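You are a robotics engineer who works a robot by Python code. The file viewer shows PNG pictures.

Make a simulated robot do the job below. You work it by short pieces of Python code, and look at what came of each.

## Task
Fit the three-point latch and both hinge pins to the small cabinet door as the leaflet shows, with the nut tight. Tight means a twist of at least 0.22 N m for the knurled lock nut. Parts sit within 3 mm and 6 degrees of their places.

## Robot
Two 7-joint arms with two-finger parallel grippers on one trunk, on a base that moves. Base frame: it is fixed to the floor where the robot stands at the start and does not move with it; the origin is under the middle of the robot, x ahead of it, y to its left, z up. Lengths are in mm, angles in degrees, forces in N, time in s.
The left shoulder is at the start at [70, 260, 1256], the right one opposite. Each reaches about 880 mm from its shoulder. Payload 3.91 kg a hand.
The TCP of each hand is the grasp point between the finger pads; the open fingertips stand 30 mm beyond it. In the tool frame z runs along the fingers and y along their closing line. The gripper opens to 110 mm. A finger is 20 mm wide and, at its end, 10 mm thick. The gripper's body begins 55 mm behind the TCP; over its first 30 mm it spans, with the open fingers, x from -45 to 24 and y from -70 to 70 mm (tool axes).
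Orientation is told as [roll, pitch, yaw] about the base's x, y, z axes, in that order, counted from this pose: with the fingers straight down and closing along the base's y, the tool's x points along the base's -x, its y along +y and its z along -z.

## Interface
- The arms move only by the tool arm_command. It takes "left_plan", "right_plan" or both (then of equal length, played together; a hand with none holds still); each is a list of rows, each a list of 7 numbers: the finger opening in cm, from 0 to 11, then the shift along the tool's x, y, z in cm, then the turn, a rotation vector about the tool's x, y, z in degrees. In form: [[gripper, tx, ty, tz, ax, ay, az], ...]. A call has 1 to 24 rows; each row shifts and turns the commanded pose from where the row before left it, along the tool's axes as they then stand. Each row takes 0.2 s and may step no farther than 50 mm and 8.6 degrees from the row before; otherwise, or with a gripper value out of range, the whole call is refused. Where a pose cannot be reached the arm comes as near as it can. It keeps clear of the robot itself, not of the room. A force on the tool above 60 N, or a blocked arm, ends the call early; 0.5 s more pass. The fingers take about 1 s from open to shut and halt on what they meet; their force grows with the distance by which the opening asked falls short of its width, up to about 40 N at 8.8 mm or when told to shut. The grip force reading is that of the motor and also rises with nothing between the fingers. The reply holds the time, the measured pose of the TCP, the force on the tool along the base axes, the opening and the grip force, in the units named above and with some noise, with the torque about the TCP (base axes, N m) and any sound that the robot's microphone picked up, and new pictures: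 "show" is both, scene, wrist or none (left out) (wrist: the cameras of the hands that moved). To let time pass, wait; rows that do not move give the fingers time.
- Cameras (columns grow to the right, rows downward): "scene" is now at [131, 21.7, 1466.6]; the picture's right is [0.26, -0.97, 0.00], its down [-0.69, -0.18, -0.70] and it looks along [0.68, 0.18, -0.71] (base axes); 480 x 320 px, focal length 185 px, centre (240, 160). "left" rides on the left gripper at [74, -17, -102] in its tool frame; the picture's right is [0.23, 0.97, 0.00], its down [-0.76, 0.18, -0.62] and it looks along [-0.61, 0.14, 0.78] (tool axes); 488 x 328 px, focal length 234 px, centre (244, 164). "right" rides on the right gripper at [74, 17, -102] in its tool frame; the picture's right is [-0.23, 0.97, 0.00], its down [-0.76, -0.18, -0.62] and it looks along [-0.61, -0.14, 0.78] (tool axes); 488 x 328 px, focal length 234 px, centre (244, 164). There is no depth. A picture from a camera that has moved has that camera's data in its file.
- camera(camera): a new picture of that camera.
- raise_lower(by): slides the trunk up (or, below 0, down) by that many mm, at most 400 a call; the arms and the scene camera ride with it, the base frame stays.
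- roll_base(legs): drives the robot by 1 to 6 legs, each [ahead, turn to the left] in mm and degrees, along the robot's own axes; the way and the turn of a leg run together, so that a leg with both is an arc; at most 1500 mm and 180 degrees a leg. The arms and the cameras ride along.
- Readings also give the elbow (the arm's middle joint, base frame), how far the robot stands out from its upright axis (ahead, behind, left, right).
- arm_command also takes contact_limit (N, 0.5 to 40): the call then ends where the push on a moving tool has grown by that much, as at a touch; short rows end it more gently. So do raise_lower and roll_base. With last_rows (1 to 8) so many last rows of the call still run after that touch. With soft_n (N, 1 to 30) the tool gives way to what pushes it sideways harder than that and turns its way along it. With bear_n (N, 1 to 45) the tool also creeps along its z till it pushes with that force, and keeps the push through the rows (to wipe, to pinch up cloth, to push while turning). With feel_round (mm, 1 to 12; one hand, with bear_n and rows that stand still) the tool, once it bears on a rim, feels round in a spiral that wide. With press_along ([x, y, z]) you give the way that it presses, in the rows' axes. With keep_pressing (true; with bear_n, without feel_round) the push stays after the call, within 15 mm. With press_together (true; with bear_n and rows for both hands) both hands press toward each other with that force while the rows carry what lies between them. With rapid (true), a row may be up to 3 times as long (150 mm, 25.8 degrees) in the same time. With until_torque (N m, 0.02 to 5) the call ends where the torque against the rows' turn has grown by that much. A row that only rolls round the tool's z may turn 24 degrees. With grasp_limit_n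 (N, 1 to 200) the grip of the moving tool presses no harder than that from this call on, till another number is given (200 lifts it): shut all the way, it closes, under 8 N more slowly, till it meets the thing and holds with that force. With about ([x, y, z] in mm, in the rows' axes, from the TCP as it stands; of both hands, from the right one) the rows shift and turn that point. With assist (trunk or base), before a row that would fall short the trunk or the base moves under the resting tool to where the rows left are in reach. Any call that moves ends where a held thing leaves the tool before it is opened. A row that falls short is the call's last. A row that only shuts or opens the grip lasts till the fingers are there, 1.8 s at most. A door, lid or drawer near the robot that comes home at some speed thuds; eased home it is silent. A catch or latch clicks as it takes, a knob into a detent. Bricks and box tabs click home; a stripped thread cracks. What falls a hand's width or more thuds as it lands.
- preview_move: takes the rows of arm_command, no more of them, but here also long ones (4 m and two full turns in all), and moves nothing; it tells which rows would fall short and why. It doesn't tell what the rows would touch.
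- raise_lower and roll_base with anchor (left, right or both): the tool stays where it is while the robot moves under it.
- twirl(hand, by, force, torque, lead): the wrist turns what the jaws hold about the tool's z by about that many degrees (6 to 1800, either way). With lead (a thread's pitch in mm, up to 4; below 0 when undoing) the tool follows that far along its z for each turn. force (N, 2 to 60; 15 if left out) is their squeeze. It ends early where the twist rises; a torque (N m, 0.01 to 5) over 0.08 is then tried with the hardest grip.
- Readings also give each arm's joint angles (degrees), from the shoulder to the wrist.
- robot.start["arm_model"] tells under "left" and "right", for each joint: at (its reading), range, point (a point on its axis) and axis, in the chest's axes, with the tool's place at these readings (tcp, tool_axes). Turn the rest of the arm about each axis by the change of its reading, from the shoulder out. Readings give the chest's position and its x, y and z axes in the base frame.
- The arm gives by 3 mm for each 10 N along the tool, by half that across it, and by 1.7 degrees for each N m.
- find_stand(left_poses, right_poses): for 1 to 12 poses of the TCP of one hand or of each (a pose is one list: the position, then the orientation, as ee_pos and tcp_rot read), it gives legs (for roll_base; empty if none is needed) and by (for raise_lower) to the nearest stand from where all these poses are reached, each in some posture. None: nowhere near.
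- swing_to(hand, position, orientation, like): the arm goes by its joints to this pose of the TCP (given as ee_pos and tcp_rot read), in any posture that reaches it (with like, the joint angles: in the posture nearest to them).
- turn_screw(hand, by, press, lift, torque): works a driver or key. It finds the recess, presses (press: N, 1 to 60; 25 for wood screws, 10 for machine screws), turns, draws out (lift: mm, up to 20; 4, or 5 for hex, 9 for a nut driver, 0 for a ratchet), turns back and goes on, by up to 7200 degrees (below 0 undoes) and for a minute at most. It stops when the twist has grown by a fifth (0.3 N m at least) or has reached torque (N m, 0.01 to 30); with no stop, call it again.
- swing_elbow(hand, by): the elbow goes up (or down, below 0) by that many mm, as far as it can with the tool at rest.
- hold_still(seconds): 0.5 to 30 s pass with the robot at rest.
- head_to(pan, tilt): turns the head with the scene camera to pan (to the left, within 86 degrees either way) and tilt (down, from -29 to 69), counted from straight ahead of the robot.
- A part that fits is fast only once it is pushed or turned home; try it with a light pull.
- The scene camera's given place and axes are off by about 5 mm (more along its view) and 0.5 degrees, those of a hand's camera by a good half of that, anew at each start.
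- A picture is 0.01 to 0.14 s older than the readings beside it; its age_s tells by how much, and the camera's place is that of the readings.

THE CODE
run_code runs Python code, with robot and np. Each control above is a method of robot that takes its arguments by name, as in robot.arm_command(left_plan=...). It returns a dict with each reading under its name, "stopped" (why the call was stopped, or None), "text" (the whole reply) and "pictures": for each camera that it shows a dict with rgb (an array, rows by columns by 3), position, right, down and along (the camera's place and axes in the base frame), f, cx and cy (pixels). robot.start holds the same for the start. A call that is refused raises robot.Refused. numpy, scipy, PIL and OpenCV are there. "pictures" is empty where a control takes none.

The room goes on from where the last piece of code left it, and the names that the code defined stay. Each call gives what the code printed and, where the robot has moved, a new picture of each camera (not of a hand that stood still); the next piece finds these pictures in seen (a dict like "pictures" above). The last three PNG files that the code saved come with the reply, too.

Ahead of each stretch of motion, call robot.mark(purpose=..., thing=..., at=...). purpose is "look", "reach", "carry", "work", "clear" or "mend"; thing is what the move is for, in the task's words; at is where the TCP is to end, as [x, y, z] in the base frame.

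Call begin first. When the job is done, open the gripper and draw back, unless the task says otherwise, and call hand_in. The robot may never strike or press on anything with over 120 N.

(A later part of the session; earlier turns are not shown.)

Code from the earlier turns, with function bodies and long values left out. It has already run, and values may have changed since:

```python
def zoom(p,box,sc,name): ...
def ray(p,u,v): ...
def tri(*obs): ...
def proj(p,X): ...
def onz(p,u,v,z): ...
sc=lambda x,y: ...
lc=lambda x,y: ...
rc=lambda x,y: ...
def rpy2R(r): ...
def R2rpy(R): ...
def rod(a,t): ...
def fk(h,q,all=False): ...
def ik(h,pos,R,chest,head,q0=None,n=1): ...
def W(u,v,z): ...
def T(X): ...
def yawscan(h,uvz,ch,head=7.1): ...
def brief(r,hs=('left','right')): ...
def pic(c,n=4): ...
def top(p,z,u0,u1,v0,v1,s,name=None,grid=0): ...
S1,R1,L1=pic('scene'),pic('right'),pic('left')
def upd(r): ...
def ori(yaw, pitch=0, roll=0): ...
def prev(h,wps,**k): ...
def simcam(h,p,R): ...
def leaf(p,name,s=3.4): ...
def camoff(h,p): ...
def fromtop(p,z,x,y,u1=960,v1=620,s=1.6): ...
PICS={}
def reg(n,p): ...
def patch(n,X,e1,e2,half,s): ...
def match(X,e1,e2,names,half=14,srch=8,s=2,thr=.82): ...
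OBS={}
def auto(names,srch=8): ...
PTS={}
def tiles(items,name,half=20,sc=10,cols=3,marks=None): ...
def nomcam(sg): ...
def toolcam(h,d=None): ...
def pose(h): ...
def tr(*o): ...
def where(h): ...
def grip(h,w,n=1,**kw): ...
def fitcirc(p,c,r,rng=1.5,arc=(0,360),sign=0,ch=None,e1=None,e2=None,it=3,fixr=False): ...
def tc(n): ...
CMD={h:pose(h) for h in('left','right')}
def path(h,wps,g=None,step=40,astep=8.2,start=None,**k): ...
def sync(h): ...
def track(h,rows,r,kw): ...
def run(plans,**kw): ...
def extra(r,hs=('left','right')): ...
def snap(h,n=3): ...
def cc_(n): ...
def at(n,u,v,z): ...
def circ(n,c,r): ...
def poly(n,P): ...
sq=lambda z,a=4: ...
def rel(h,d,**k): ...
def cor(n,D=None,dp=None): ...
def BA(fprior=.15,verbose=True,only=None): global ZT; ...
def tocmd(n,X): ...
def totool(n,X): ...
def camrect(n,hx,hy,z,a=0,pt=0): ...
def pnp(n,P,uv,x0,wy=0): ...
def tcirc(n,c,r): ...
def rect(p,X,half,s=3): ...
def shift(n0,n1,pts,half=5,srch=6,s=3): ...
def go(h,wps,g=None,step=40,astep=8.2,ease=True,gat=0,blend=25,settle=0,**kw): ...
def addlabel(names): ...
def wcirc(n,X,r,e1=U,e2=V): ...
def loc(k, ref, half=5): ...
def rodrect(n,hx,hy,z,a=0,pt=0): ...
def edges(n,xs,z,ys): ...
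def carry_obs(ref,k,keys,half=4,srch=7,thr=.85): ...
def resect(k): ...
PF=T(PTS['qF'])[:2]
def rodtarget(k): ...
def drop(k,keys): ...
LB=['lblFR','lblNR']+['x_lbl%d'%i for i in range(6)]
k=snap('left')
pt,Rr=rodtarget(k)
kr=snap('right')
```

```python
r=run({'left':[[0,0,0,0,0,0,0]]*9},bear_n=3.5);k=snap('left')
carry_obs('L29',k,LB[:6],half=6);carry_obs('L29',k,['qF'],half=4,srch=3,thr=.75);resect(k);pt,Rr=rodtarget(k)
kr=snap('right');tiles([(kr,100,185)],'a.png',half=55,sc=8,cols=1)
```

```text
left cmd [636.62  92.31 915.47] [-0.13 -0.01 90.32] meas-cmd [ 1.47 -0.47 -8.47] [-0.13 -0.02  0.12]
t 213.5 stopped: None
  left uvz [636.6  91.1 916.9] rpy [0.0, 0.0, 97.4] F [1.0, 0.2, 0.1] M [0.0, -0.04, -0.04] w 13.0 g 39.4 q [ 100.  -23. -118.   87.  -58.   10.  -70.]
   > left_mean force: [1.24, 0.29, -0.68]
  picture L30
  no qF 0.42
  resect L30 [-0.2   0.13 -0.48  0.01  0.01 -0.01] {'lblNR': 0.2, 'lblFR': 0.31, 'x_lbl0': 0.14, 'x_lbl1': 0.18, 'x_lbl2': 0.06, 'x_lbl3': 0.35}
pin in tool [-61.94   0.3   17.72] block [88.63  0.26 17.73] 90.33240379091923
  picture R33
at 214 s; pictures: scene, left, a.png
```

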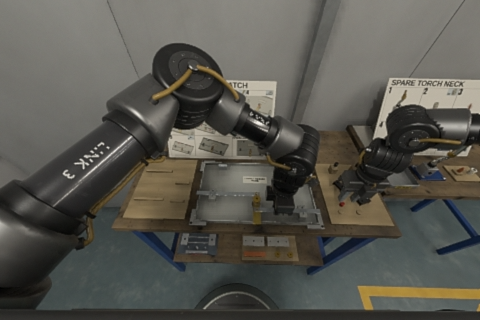

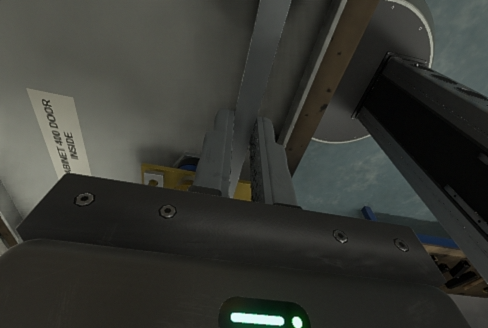

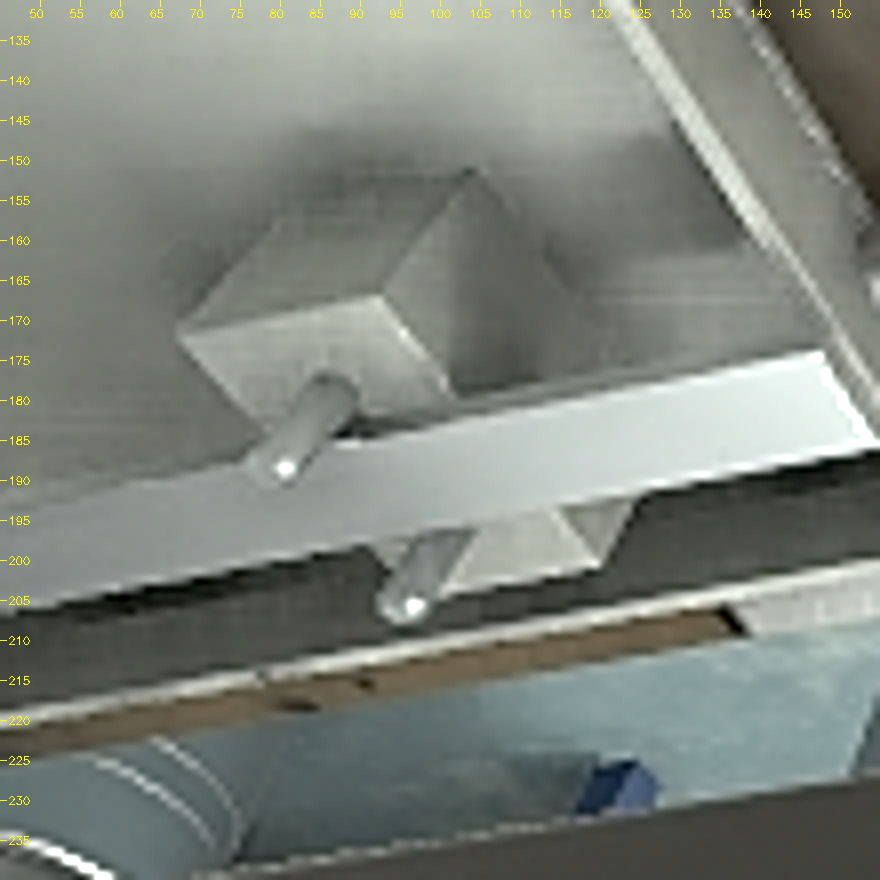

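```python
r=run({'left':[[0,0,0,0,0,0,0]]*3},bear_n=3.5)
robot.mark(purpose='clear',thing='second latch rod',at=W(730,530,1020).tolist())
grip('left',24)
p=T(CMD['left'][0])
go('left',[(W(p[0],p[1]+1,955),None),(W(650,160,975),ori(-255))],blend=15);k=snap('left')
go('left',[(W(730,530,1020),ori(-180))])
zoom(PICS[k],(0,0,488,240),3,'b.png')
kr=snap('right');tiles([(kr,245,113)],'a.png',half=25,sc=12,cols=1)
```

```text
left cmd [635.33  93.4  914.8 ] [ 0.02  0.08 90.3 ] meas-cmd [-1.28  1.09 -0.67] [-0.09  0.14 -0.02]
t 214.3 stopped: None
  left uvz [636.6  90.9 916.7] rpy [0.1, 0.1, 97.4] F [0.0, 0.0, 3.2] M [0.07, -0.07, -0.03] w 13.0 g 40.4 q [ 100.  -23. -118.   87.  -58.   10.  -70.]
   > left_mean force: [1.02, 0.33, 1.89]
   left cmd [635.33  93.4  914.8 ] [ 0.02  0.08 90.3 ] meas-cmd [ 0.29 -0.53 -0.28] [ 0.01  0.03 -0.01]
t 215.8 stopped: None
  left uvz [636.7  90.8 915.5] rpy [0.1, 0.1, 97.4] F [-0.4, -0.9, -0.1] M [0.0, 0.02, 0.02] w 24.0 g 0.0 q [ 100.  -23. -118.   87.  -58.   11.  -70.]
   > left_mean force: [-0.03, -0.02, 0.28]
   left cmd [650.49 159.25 975.53] [ -0.09  -0.01 105.15] meas-cmd [ 1.63 -2.51  1.76] [ 0.11 -0.27  0.51]
t 216.9 stopped: None
  left uvz [651.7 156.4 977.1] rpy [-0.3, 0.0, 112.5] F [0.4, 0.4, 0.4] M [-0.03, 0.01, -0.01] w 24.0 g 0.0 q [ 103.  -11. -109.   99.  -67.    9.  -56.]
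  picture L31
   left cmd [ 730.32  530.6  1020.71] [  0.    -0.06 179.97] meas-cmd [1.08 1.98 2.35] [-0.01  0.19 -0.1 ]
t 219.6 stopped: None
  left uvz [ 731.6  529.9 1021.9] rpy [0.1, -0.2, -173.0] F [0.6, 1.0, -0.2] M [-0.02, -0.01, 0.01] w 24.0 g 0.0 q [ 112.   41. -119.  109.  -72.   12.  -26.]
  picture R34
at 220 s; pictures: scene, left, b.png, a.png
```

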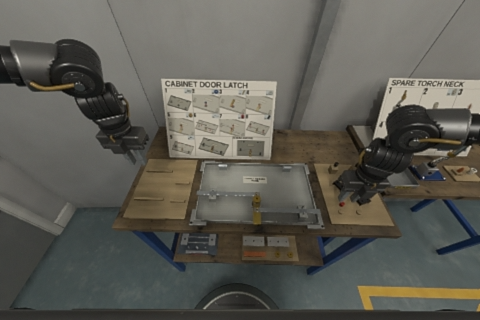

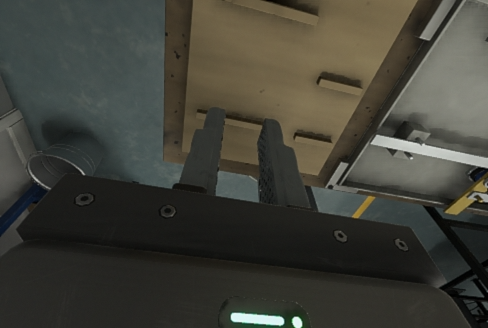

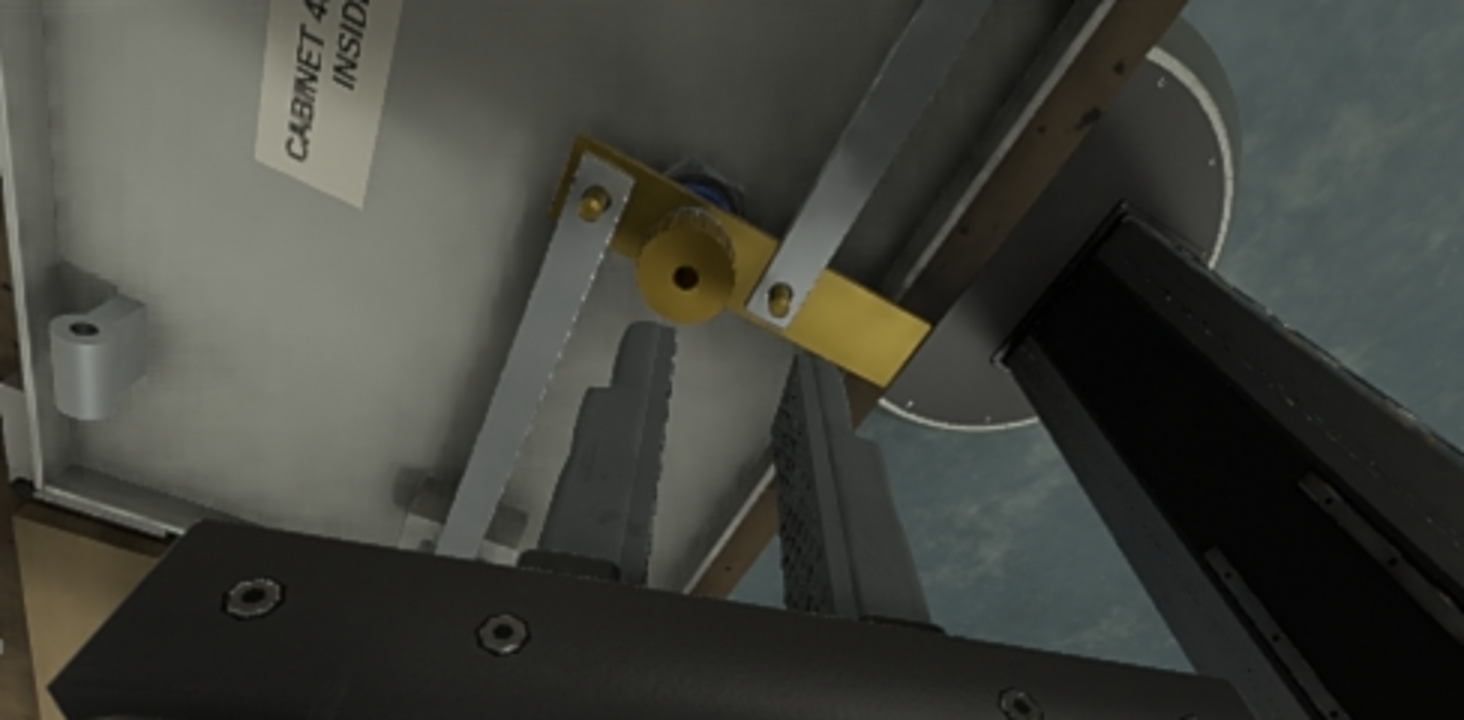

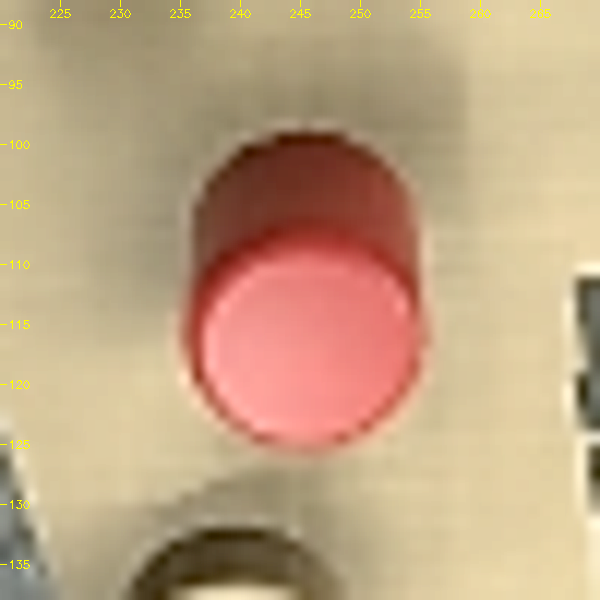

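```python
tiles([('R19',443,35),('R19',335,143),('R34',362,66),('R34',250,16),('R13',308,42),('R14',330,68)],'a.png',half=50,sc=5,cols=3)
tiles([('R19',306,35),('R20',315,42),('R19',470,116),('R5',139,127),('R5',248,162),('R7',92,197),('R5',205,120),('R4',197,198)],'b.png',half=22,sc=8,cols=4)
```

```text
at 220 s; pictures: a.png, b.png
```

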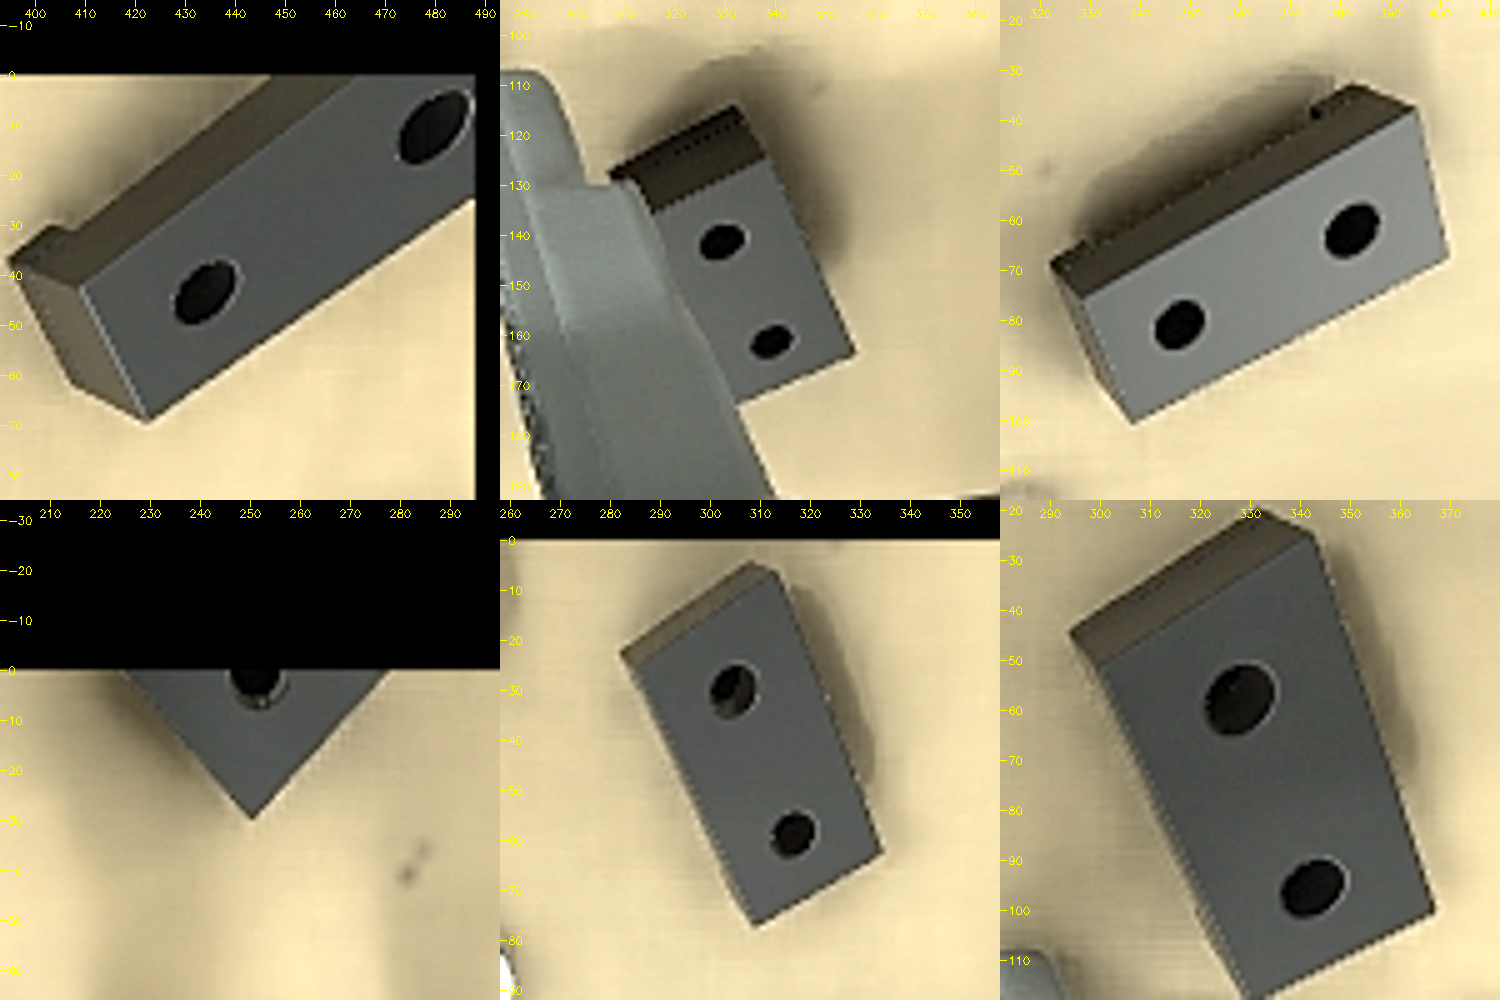

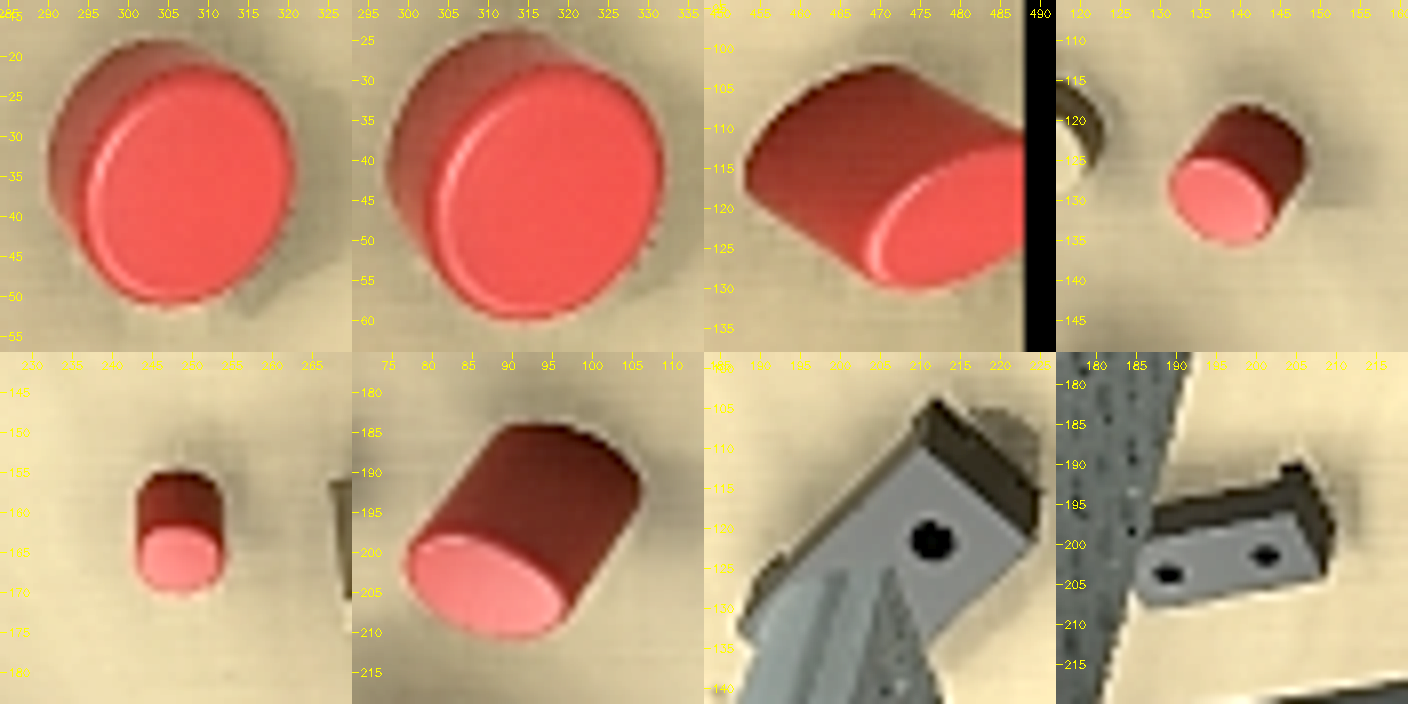

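```python
OBS['cap1']=[('R34',245.5,116.7),('R19',307.7,36.6),('R20',317.7,44.5),('R5',137.5,130.3),('R7',87,204.3)]
OBS['cap2']=[('R5',248.4,166.2),('R19',480.7,121.6),('R1',)+fromtop(R1,865,1357,268)[1:]]
OBS['g1a']=[('R19',329.4,141.5),('R34',348,81),('R13',304.6,30.3),('R14',328,58.2)]
OBS['g1b']=[('R19',339.3,161.4),('R34',382.4,62.2),('R13',316.8,59),('R14',342.4,95.8)]
OBS['g1c1']=[('R19',338.5,124),('R34',328.7,76),('R13',313.2,5.5),('R14',343,24.2)]
OBS['g1c2']=[('R19',356.5,163.5),('R34',395.3,37.3),('R13',334.9,62.7),('R14',367.4,100.5)]
OBS['g1c3']=[('R34',402.2,67.4),('R13',308.8,77.7)]
OBS['g1c4']=[('R34',338.5,101),('R13',285.7,25),('R14',299.4,52)]
OBS['g2a']=[('R19',433.9,43.5),('R4',189.2,203.8),('R34',251.2,1.6)]
OBS['g2b']=[('R19',479.5,10.8),('R4',201.3,201.4),('R5',211.5,121.6)]
OBS['g2c1']=[('R19',408.6,42.5),('R34',250.3,30.2)]
OBS['nut']+=[('R19',245.4,125.8),('R20',249,138.8)]
OBS['washer'].append(('R14',246.6,130.3))
OBS['stRF'].append(('R34',79.5,188.6));OBS['stRN'].append(('R34',95.7,206));OBS['bRFL'].append(('R34',67,171.3));OBS['bRFR'].append(('R34',92.5,166.6))
OBS['qF'].append(('L31',591/3,208/3));OBS['qN'].append(('L31',779/3,307/3));OBS['qnut'].append(('L31',686/3,277/3));OBS['lblNL'].append(('L31',362/3,210/3));OBS['lblFL'].append(('L31',254/3,160/3))
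OBS['knL']=[('L31',84/3,329/3),('L18',281/3,437/3),('L19',67.3,150.3)]
BA(only=('cap','g','kn','st'))
c1=PTS['cap1']
tiles([(n,*proj(cor(n),c1-[0,0,7]),[wcirc(n,c1,7),wcirc(n,c1-[0,0,15],7)]) for n in('R34','R7','R5')],'a.png',half=20,sc=12)
```

```text
scene [ 1.84 -2.83  0.18  0.3   0.18 -0.2   0.  ] sd [4.4  4.32 5.13 0.39 0.38 0.5  0.27]
left [ 1.3   0.51 -3.1  -0.27  0.02  0.08 -0.1 ] sd [0.19 0.23 0.34 0.07 0.06 0.05 0.12]
right [-1.19 -2.26  4.12  0.   -0.18 -0.01  0.06] sd [0.16 0.19 0.31 0.06 0.05 0.04 0.11]
ZT 860.45 0.41 npts 218 {'L0': (23, 0.38), 'L1': (39, 0.09), 'L10': (12, 0.14), 'L11': (5, 0.21), 'L15': (8, 0.16), 'L18': (9, 0.23), 'L19': (8, 0.18), 'L2': (35, 0.15), 'L21': (5, 0.25), 'L22': (4, 0.12), 'L23': (4, 0.13), 'L24': (3, 0.11), 'L25': (13, 0.07), 'L26': (10, 0.07), 'L27': (10, 0.07), 'L28': (9, 0.07), 'L29': (8, 0.07), 'L3': (13, 0.2), 'L30': (6, 0.09), 'L31': (6, 0.59), 'L5': (1, 0.14), 'L7': (2, 0.13), 'L9': (13, 0.31), 'R0': (13, 0.27), 'R1': (111, 0.08), 'R10': (9, 0.06), 'R11': (8, 0.2), 'R12': (6, 0.14), 'R13': (8, 0.19), 'R14': (6, 0.14), 'R15': (7, 0.07), 'R16': (7, 0.07), 'R17': (7, 0.03), 'R18': (9, 0.12), 'R19': (10, 0.23), 'R2': (88, 0.08), 'R20': (2, 0.14), 'R21': (10, 0.11), 'R22': (7, 0.07), 'R23': (7, 0.05), 'R24': (11, 0.08), 'R28': (15, 0.21), 'R29': (13, 0.37), 'R34': (13, 0.18), 'R4': (43, 0.13), 'R5': (39, 0.12), 'R6': (34, 0.09), 'R7': (26, 0.18), 'R8': (12, 0.07), 'R9': (10, 0.06), 'S1': (1, 0.03)}
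knR [815.84  45.11 886.54] [0.14 0.16]
knLo [815.24 294.75 885.3 ] [0.05 0.13 0.05]
stLF [702.68 304.26 897.46] [0.94 0.58 0.42 0.16 0.9 ]
stLN [681.12 304.89 896.83] [0.74 0.33 0.69 0.12]
stRF [647.83   3.75 898.39] [0.32 0.17 0.29 0.12 1.01 0.14]
stRN [626.67   3.65 898.35] [0.26 0.34 0.31 0.14 1.05 0.18]
cap1 [ 671.31 -139.    883.17] [0.28 0.38 0.13 0.95 0.72]
cap2 [ 778.49 -214.97  884.45] [0.13 0.3  0.36]
g1a [ 681.49 -208.26  884.78] [0.15 0.15 0.22 0.14]
g1b [ 688.51 -228.15  884.73] [0.07 0.11 0.14 0.13]
g1c1 [ 687.66 -195.9   884.74] [0.37 0.65 0.37 0.36]
g1c2 [ 701.1  -233.64  884.5 ] [0.34 0.18 0.17 0.09]
g1c3 [ 682.35 -240.42  884.43] [0.14 0.13]
g1c4 [ 669.19 -202.55  884.82] [0.11 0.62 0.45]
g2a [ 736.3  -157.14  885.01] [0.1  0.34 0.26]
g2b [ 753.63 -146.    885.68] [0.43 0.33 0.16]
g2c1 [ 723.51 -153.82  884.25] [0.01 0.03]
knL [811.04 258.95 892.52] [0.16 0.23 0.23]
at 220 s; pictures: a.png
```

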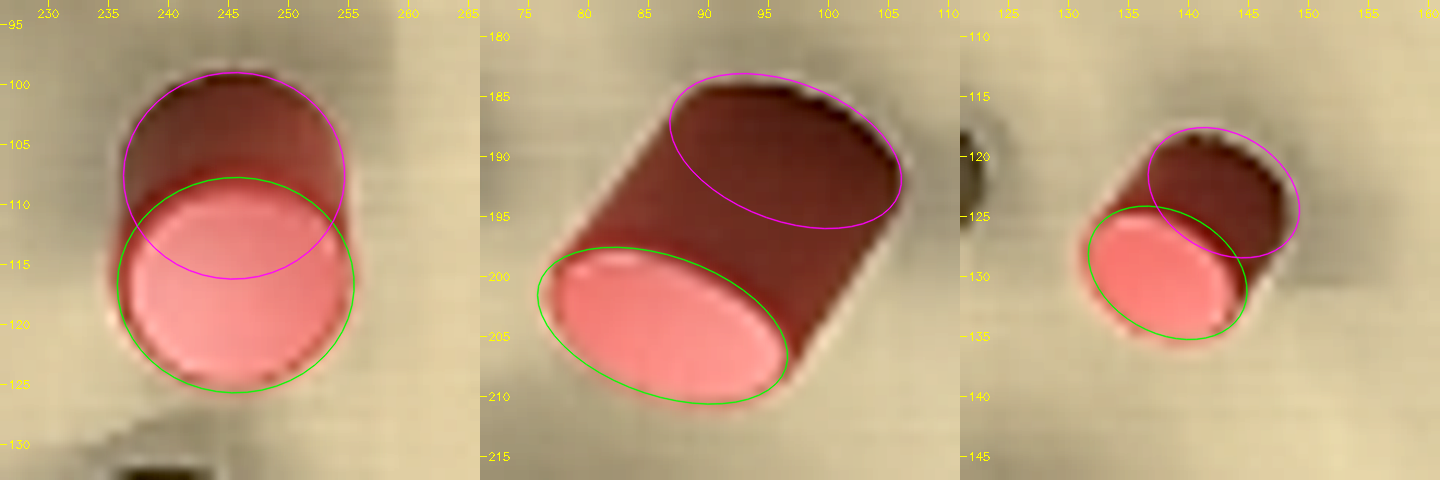

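```python
drop('L31',['qF','qN','qnut','lblNL','lblFL']);del OBS['knL']
c=T(tocmd('R34',PTS['cap1']));print(c,T(PTS['cap1']))
c=(c+T(PTS['cap1']))/2
robot.mark(purpose='reach',thing='first red cap of the latch',at=W(c[0],c[1],903).tolist())
go('right',[(W(c[0],c[1],920),ori(-180)),(W(c[0],c[1],c[2]+19.5),None)],g=24,step=11,blend=5)
grip('right',0)
robot.mark(purpose='carry',thing='first red cap of the latch',at=W(*PF,922).tolist())
go('right',[(W(c[0],c[1]+3,962),None),(W(PF[0]+4,PF[1]-60,955),None),(W(PF[0]+1,PF[1]-30,938),None)],blend=25,settle=2);k=snap('right')
zoom(PICS[k],(0,0,488,240),3,'b.png')
tiles([(k,225,125,[circ(k,(*PF,898),2.2),tcirc(k,(0,0,19.5),7),tcirc(k,(0,0,34),7)])],'a.png',half=50,sc=10,cols=1)
```

```text
[ 670.   -138.24  882.55] [ 671.31 -139.    883.17]
   right cmd [ 671.24 -138.48  902.64] [   0.04    0.02 -179.98] meas-cmd [1.97 0.45 0.93] [-0.12 -0.05  0.07]
t 221.0 stopped: None
  right uvz [ 673.1 -138.8  900.9] rpy [0.2, 0.1, -172.8] F [0.5, -0.2, -0.4] M [0.03, -0.01, -0.03] w 24.4 g 0.1 q [  96.   52. -120.  118.  -66.   -8.  -25.]
   right cmd [ 671.24 -138.48  902.64] [   0.04    0.02 -179.98] meas-cmd [1.47 0.23 0.56] [-0.08 -0.04  0.04]
t 221.7 stopped: None
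  right uvz [ 673.3 -138.9  900.8] rpy [0.2, 0.1, -172.8] F [0.0, 1.5, 0.1] M [0.01, 0.01, 0.0] w 13.2 g 39.5 q [  96.   52. -120.  118.  -66.   -8.  -25.]
   > right_mean force: [-0.2, -0.25, -0.02]
   right cmd [693.6  124.84 938.07] [   0.06    0.02 -179.97] meas-cmd [-0.07  0.98  0.22] [-0.06 -0.03  0.04]
t 224.3 stopped: None
  right uvz [694.5 126.2 938.5] rpy [0.2, 0.1, -172.9] F [-0.4, -0.3, 0.3] M [0.01, 0.03, 0.04] w 13.1 g 40.1 q [  96.   12. -110.  108.  -70.   -0.    7.]
   > right_mean force: [0.08, 0.54, -0.41]
  picture R35
at 224 s; pictures: scene, right, b.png, a.png
```

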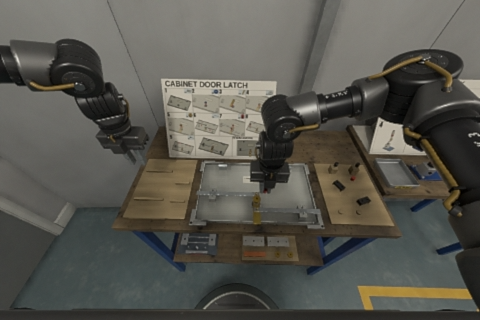

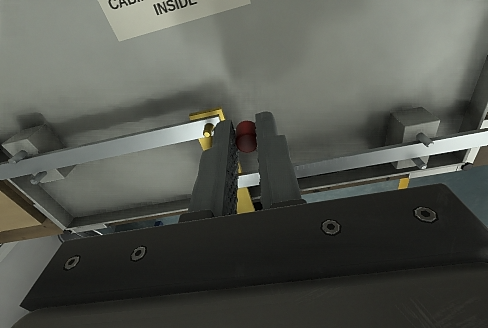

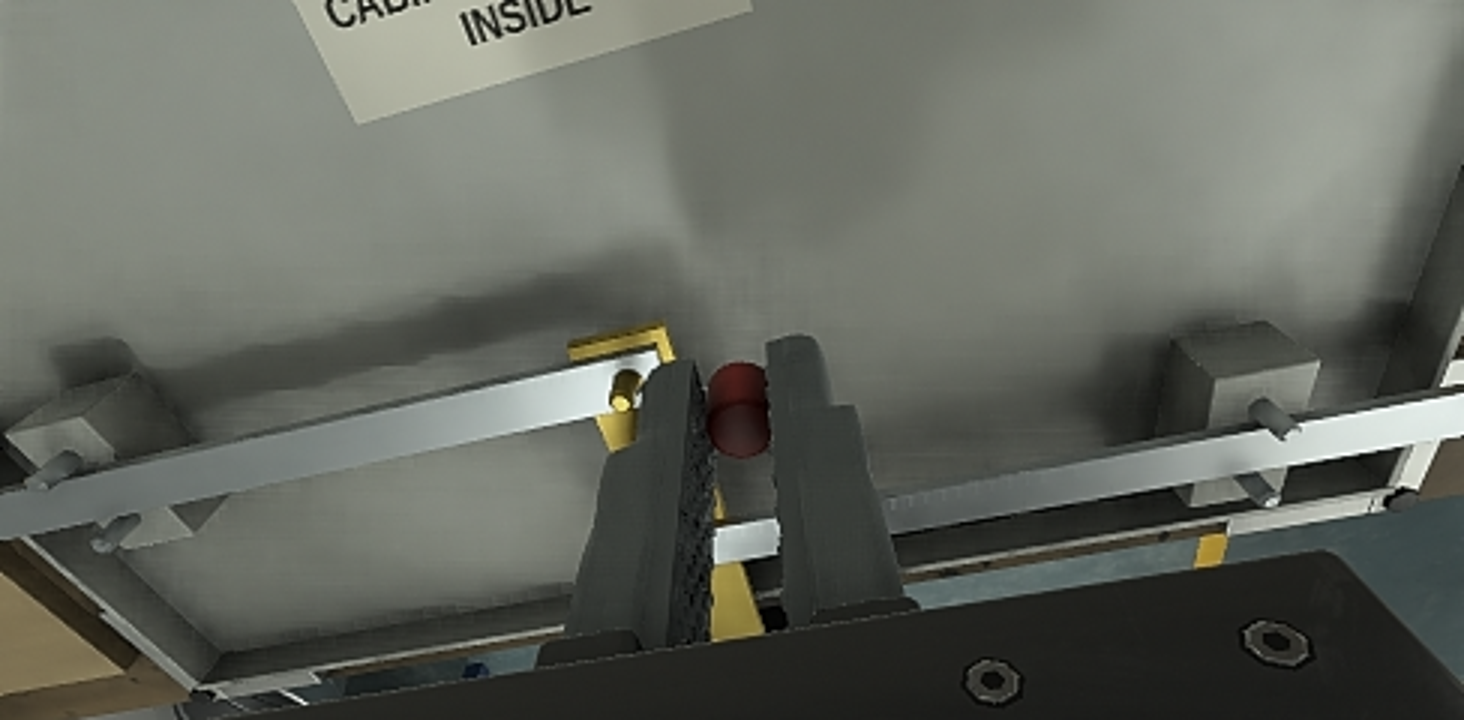

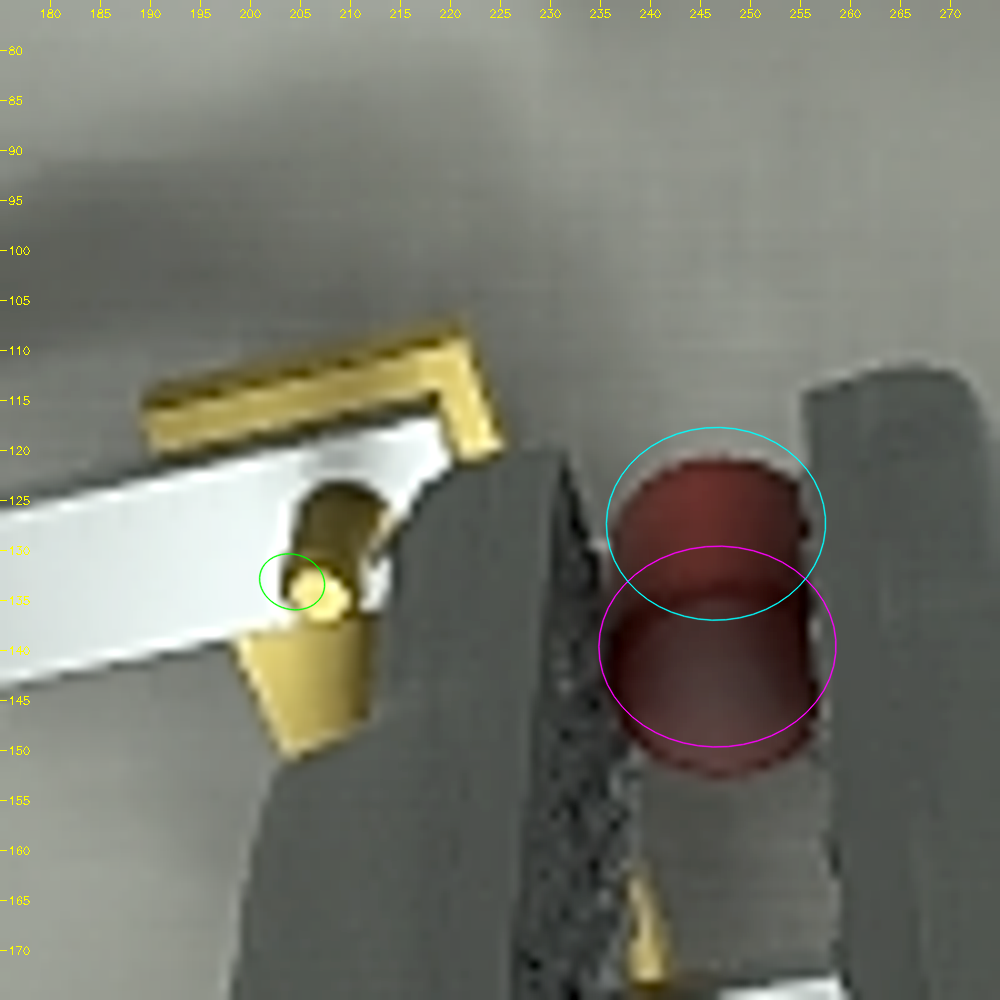

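```python
def add(k,sc=1,**d):
    for q,uv in d.items():OBS[q]=[o for o in OBS.get(q,[]) if o[0]!=k]+[(k,uv[0]/sc,uv[1]/sc)]
add('R35',qF=(206.9,134.7),qcFR=(221.8,108.5),qcFL=(188.9,116.3))
add('R35',3,lblNL=(357,125),lblNR=(754,11),stRF=(1291,431),stRN=(1269,501),stLF=(36,483),stLN=(102,547),scrNR=(1402,501),bRFL=(1214,379),bRFR=(1321,360))
resect('R35');print(totool('R35',PTS['qF']))
print(fitcirc(tc('R35'),[-2,0,19],7,arc=(130,230),sign=1,ch=[0,1,0],fixr=True),fitcirc(tc('R35'),[-2,0,33.5],7,arc=(-40,60),sign=1,ch=[0,1,0],fixr=True))
capo=np.array([-1.95,0,33.5]);Rc=ori(-180)
pt=tocmd('R35',PTS['qF'])-Rc@capo
go('right',[(pt+[0,0,5],Rc),(pt+[0,0,2.2],None)],step=12,blend=2,settle=2);k=snap('right')
KC=['qcFR','qcFL','lblNL','lblNR','bRFL','stLF','stLN','stRF','stRN']
carry_obs('R35',k,KC,half=3,srch=4,thr=.8);resect(k);print('pin-cap',totool(k,PTS['qF'])-capo)
zoom(PICS[k],(0,0,488,240),3,'b.png')
```

```text
resect R35 [-1.56 -0.33 -0.62  0.06  0.12  0.13] {'scrNR': 0.45, 'lblNR': 0.34, 'stLF': 0.87, 'stLN': 0.44, 'stRF': 1.31, 'stRN': 0.79, 'qF': 0.86, 'qcFR': 0.33, 'qcFL': 0.36, 'bRFL': 0.16, 'bRFR': 0.17, 'lblNL': 0.22}
[ -2.05 -28.13  40.25]
(array([-1.99, -0.27, 19.  ]), 7.0, 0.08) (array([-1.77, -0.13, 33.5 ]), 7.0, 0.06)
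   right cmd [693.3  153.33 933.78] [   0.04    0.   -179.99] meas-cmd [-0.66  1.36  0.97] [-0.14 -0.    0.04]
t 225.6 stopped: None
  right uvz [694.  152.8 932.6] rpy [0.3, 0.1, -172.8] F [1.4, 0.3, 0.8] M [0.01, 0.02, 0.01] w 13.1 g 39.9 q [  96.    8. -111.  105.  -69.    0.    8.]
   > right_mean force: [-0.02, 0.36, 0.04]
  picture R36
  no qcFR 0.61
  no qcFL 0.37
  resect R36 [ 0.58 -1.18  0.3   0.08  0.1   0.09] {'stLF': 0.99, 'stLN': 0.71, 'stRF': 1.06, 'stRN': 0.67, 'bRFL': 0.64, 'lblNL': 0.53}
pin-cap [ 0.98 -1.41  1.85]
at 226 s; pictures: scene, right, b.png
```

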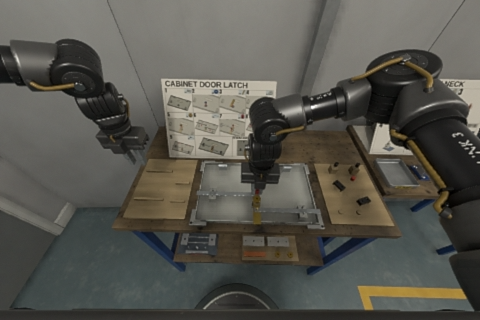

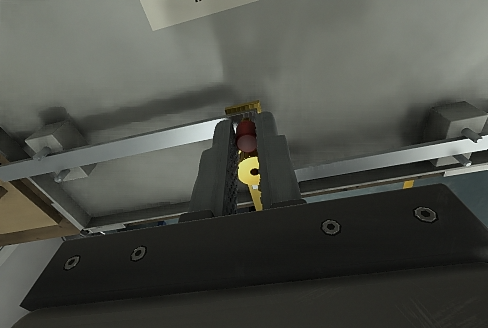

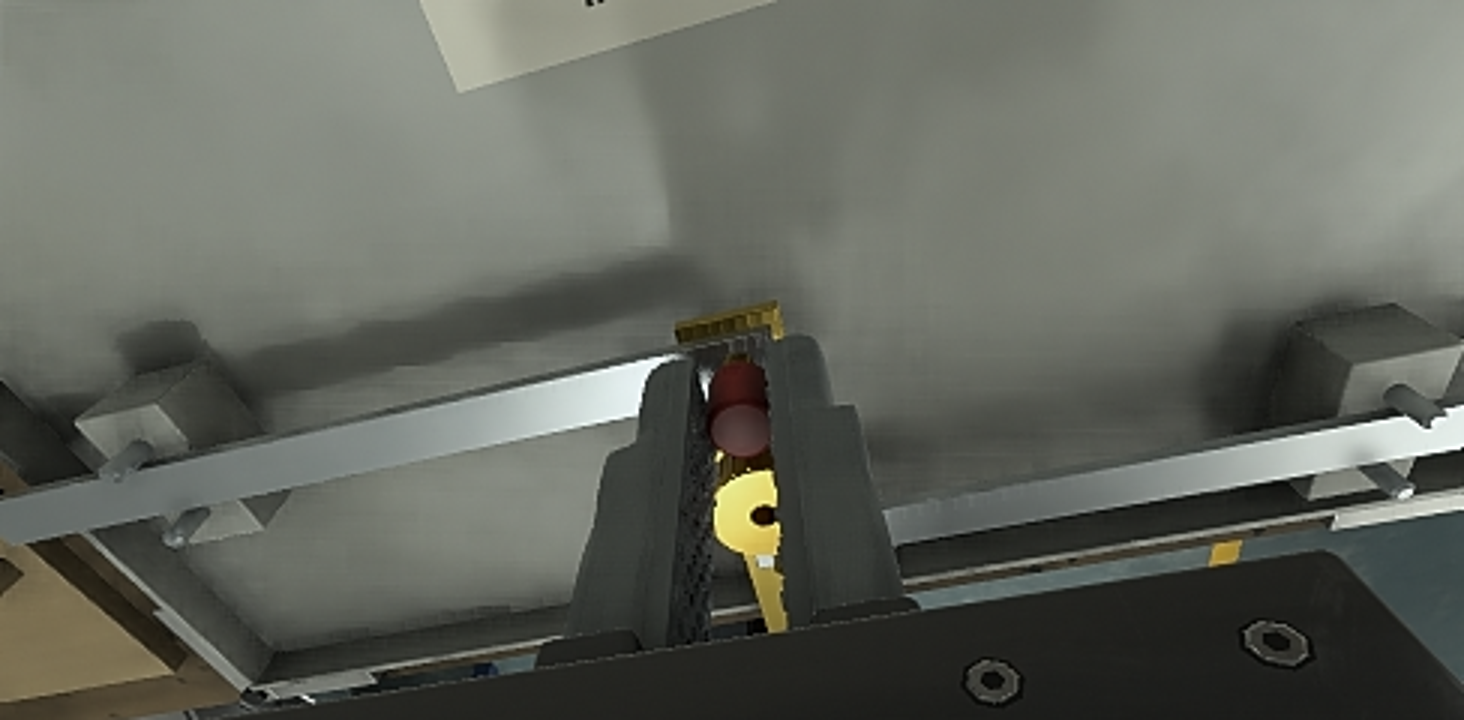

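```python
add('R36',3,qnut=(764.5,515.5),qcFR=(778,305),qcFL=(674,331),bRFL=(1353,365),bLFR=(158,404),bLNR=(264,529))
BA(only=('q','st'));print('pin-cap',totool('R36',PTS['qF'])-capo)
X=PTS['qF']
tiles([('R36',245,118,[wcirc('R36',X-[0,0,10.5],3),proj(cor('R36'),PTS['qcFR']),proj(cor('R36'),PTS['qcFL'])]),('R36',245,118),('R36',250,170,[wcirc('R36',PTS['qnut'],3.2),wcirc('R36',PTS['qnut'],12.6)])],'a.png',half=24,sc=10,cols=3)
```

```text
scene [ 1.86 -2.87  0.19  0.3   0.18 -0.2   0.  ] sd [4.4  4.32 5.13 0.39 0.38 0.5  0.27]
left [ 1.33  0.5  -3.19 -0.28  0.02  0.07 -0.09] sd [0.19 0.22 0.34 0.07 0.06 0.05 0.12]
right [-1.27 -2.27  4.14  0.   -0.16  0.01  0.06] sd [0.16 0.18 0.3  0.06 0.05 0.04 0.11]
ZT 860.50 0.4 npts 217 {'L0': (23, 0.36), 'L1': (39, 0.09), 'L10': (12, 0.13), 'L11': (5, 0.2), 'L15': (8, 0.19), 'L18': (8, 0.2), 'L19': (7, 0.2), 'L2': (35, 0.14), 'L21': (5, 0.2), 'L22': (4, 0.12), 'L23': (4, 0.13), 'L24': (3, 0.11), 'L25': (13, 0.07), 'L26': (10, 0.07), 'L27': (10, 0.07), 'L28': (9, 0.08), 'L29': (8, 0.08), 'L3': (13, 0.19), 'L30': (6, 0.09), 'L5': (1, 0.14), 'L7': (2, 0.25), 'L9': (13, 0.52), 'R0': (13, 0.26), 'R1': (111, 0.09), 'R10': (9, 0.06), 'R11': (8, 0.2), 'R12': (6, 0.15), 'R13': (8, 0.19), 'R14': (6, 0.14), 'R15': (7, 0.07), 'R16': (7, 0.07), 'R17': (7, 0.03), 'R18': (9, 0.14), 'R19': (10, 0.24), 'R2': (88, 0.08), 'R20': (2, 0.13), 'R21': (10, 0.11), 'R22': (7, 0.07), 'R23': (7, 0.05), 'R24': (11, 0.08), 'R28': (15, 0.3), 'R29': (13, 0.36), 'R34': (13, 0.18), 'R35': (12, 0.27), 'R36': (11, 0.32), 'R4': (43, 0.15), 'R5': (39, 0.12), 'R6': (34, 0.1), 'R7': (26, 0.18), 'R8': (12, 0.08), 'R9': (10, 0.06), 'S1': (1, 0.01)}
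stLF [702.81 304.27 897.53] [1.48 0.73 0.41 0.22 0.44 0.49 1.19]
stLN [681.07 304.78 897.33] [0.36 0.42 0.68 0.13 0.3  0.23]
stRF [647.92   3.53 897.88] [0.41 0.16 0.56 0.22 0.9  0.34 0.8  0.58]
stRN [626.6    3.64 897.98] [0.4  0.46 0.53 0.27 0.87 0.15 0.45 0.58]
qF [692.39 154.53 898.35] [0.34 0.08 0.23 0.19 0.22 0.05 0.11 0.11 0.1  0.52]
qN [636.06 154.05 898.45] [0.5  0.18 0.21 0.2  0.34]
qnut [664.53 154.27 909.09] [0.3  0.35 0.13 0.22 0.16 0.22]
qcFR [701.96 142.37 883.9 ] [0.3  0.34 0.58 0.44 0.22 0.32]
qcFL [702.25 166.22 885.45] [0.15 0.22 0.63 0.1  0.09]
qtR [587.96 141.98 883.83] [0.1  0.13 0.08]
qtL [587.55 166.35 883.34] [0.07 0.2  0.28]
pin-cap [ 0.65 -1.33  1.54]
at 226 s; pictures: a.png
```

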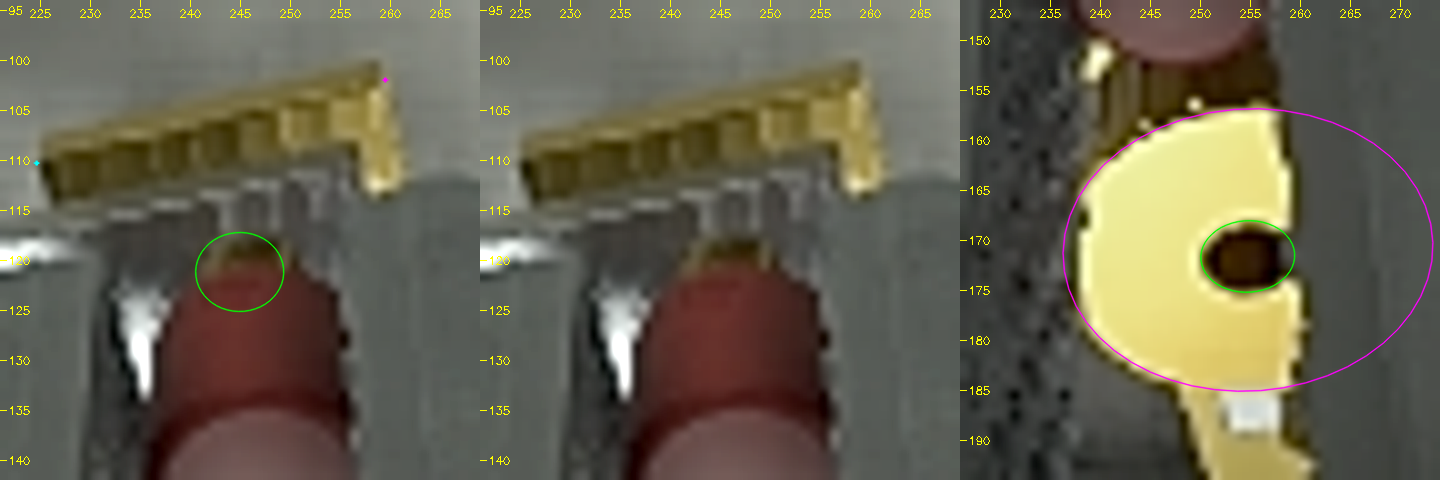

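```python
run({'right':[[0,.06,-.11,.06,0,0,0]]})
robot.mark(purpose='work',thing='first red cap of the latch',at=W(694.4,154.5,921.5).tolist())
r=run({'right':[[0,0,0,0,0,0,0]]*7},bear_n=5);k=snap('right')
KC=['qnut','lblNL','bRFL','stLF','stLN','stRF','stRN','bLFR','bLNR']
carry_obs('R36',k,KC,half=3,srch=4,thr=.8);resect(k);print('pin-cap',totool(k,PTS['qF'])-capo)
print(fitcirc(tc(k),[-2,0,19],7,arc=(130,230),ch=[1,-1,0],fixr=True))
tiles([(k,245,130),('R36',245,130)],'a.png',half=35,sc=10,cols=2)
```

```text
right cmd [693.89 154.86 933.47] [   0.05    0.01 -179.97] meas-cmd [-0.05  1.42  0.98] [-0.03 -0.02  0.06]
t 226.2 stopped: None
  right uvz [694.9 155.4 932.1] rpy [0.3, 0.1, -172.9] F [-0.3, 0.0, -0.3] M [0.0, 0.01, -0.01] w 13.1 g 40.1 q [  96.    8. -111.  105.  -69.    1.    8.]
   right cmd [693.47 155.72 924.54] [   0.12    0.1  -179.84] meas-cmd [-0.42  0.86 -8.93] [-0.07 -0.09  0.13]
t 227.9 stopped: None
  right uvz [694.5 154.8 923.3] rpy [0.3, 0.1, -172.8] F [-0.2, -1.1, 2.1] M [-0.04, -0.01, 0.01] w 13.1 g 39.9 q [  95.    7. -111.  104.  -69.   -0.    7.]
   > right_mean force: [-0.56, -0.27, 0.36]
  picture R37
  resect R37 [ 0.95 -1.33 -0.15  0.02 -0.02  0.13] {'stLF': 0.78, 'stLN': 0.32, 'stRN': 0.44, 'qnut': 0.02, 'bRFL': 0.39, 'bLNR': 0.23, 'bLFR': 0.59, 'lblNL': 0.25}
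pin-cap [-0.1  -0.04 -8.04]
(array([-2.17, -0.16, 19.  ]), 7.0, 0.12)
at 228 s; pictures: scene, right, a.png
```

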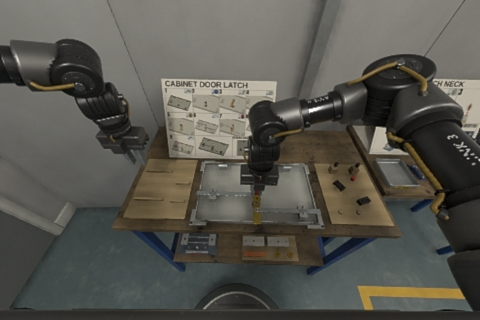

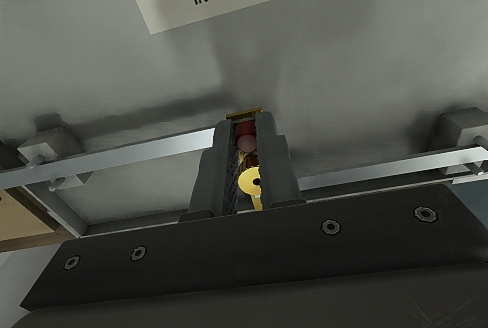

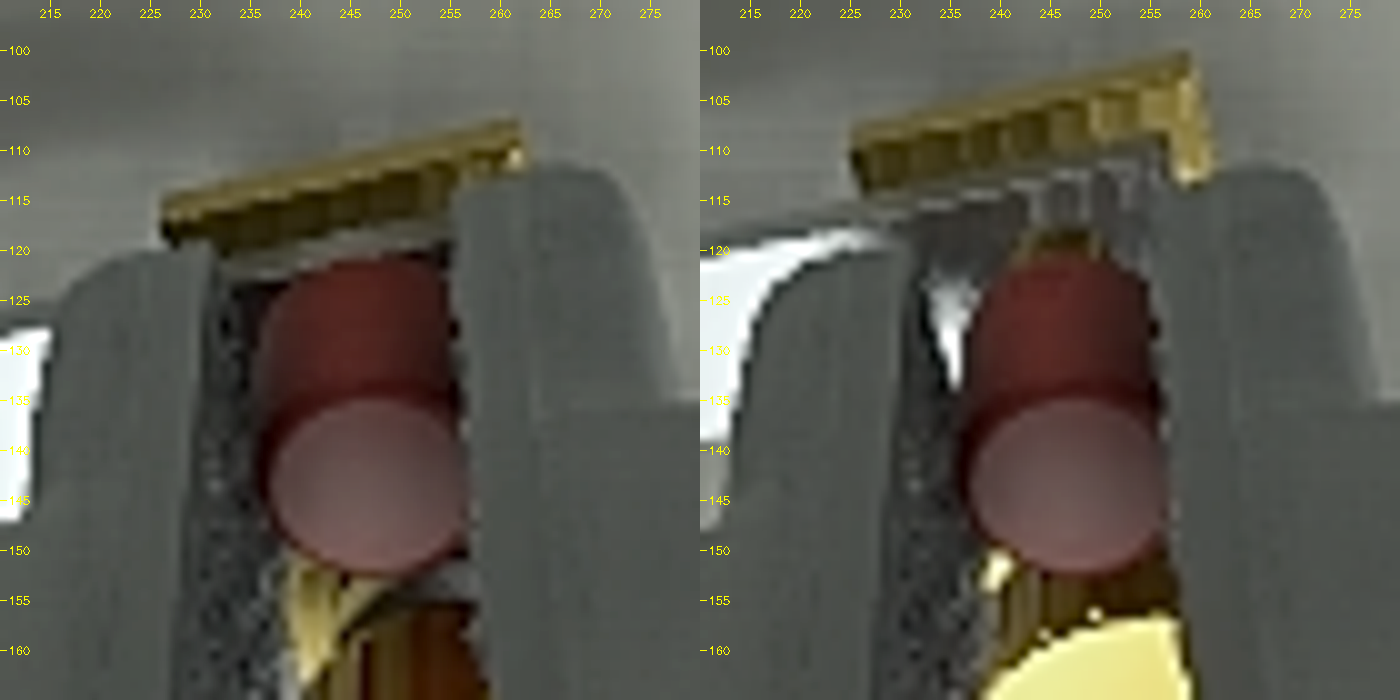

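```python
r=run({'right':[[0,0,0,0,0,0,0]]*6},bear_n=22);k=snap('right')
carry_obs('R36',k,KC,half=3,srch=4,thr=.8);resect(k);print('pin-cap',totool(k,PTS['qF'])-capo)
print(fitcirc(tc(k),[-2,0,19],7,arc=(130,230),ch=[1,-1,0],fixr=True))
tiles([(k,245,130),('R37',245,130)],'a.png',half=35,sc=10,cols=2)
```

```text
right cmd [693.11 153.68 923.42] [   0.18    0.25 -179.85] meas-cmd [-0.37 -2.04 -1.12] [-0.06 -0.15 -0.01]
t 229.4 stopped: None
  right uvz [695.8 154.2 921.1] rpy [0.3, 0.2, -172.8] F [-1.2, -3.6, 19.3] M [-0.1, 0.1, -0.02] w 13.1 g 40.3 q [  95.    7. -111.  104.  -69.   -0.    7.]
   > right_mean force: [-0.83, -2.69, 17.6]
   > heard: snap
  picture R38
  no stLF 0.84
  resect R38 [-0.8  -1.13  0.25 -0.01 -0.06  0.12] {'stLN': 0.34, 'stRN': 0.4, 'qnut': 0.15, 'bRFL': 0.49, 'bLNR': 0.2, 'bLFR': 0.58, 'lblNL': 0.19}
pin-cap [ 0.22 -0.2  -9.32]
(array([-2.29,  0.05, 19.  ]), 7.0, 0.08)
at 229 s; pictures: scene, a.png
```

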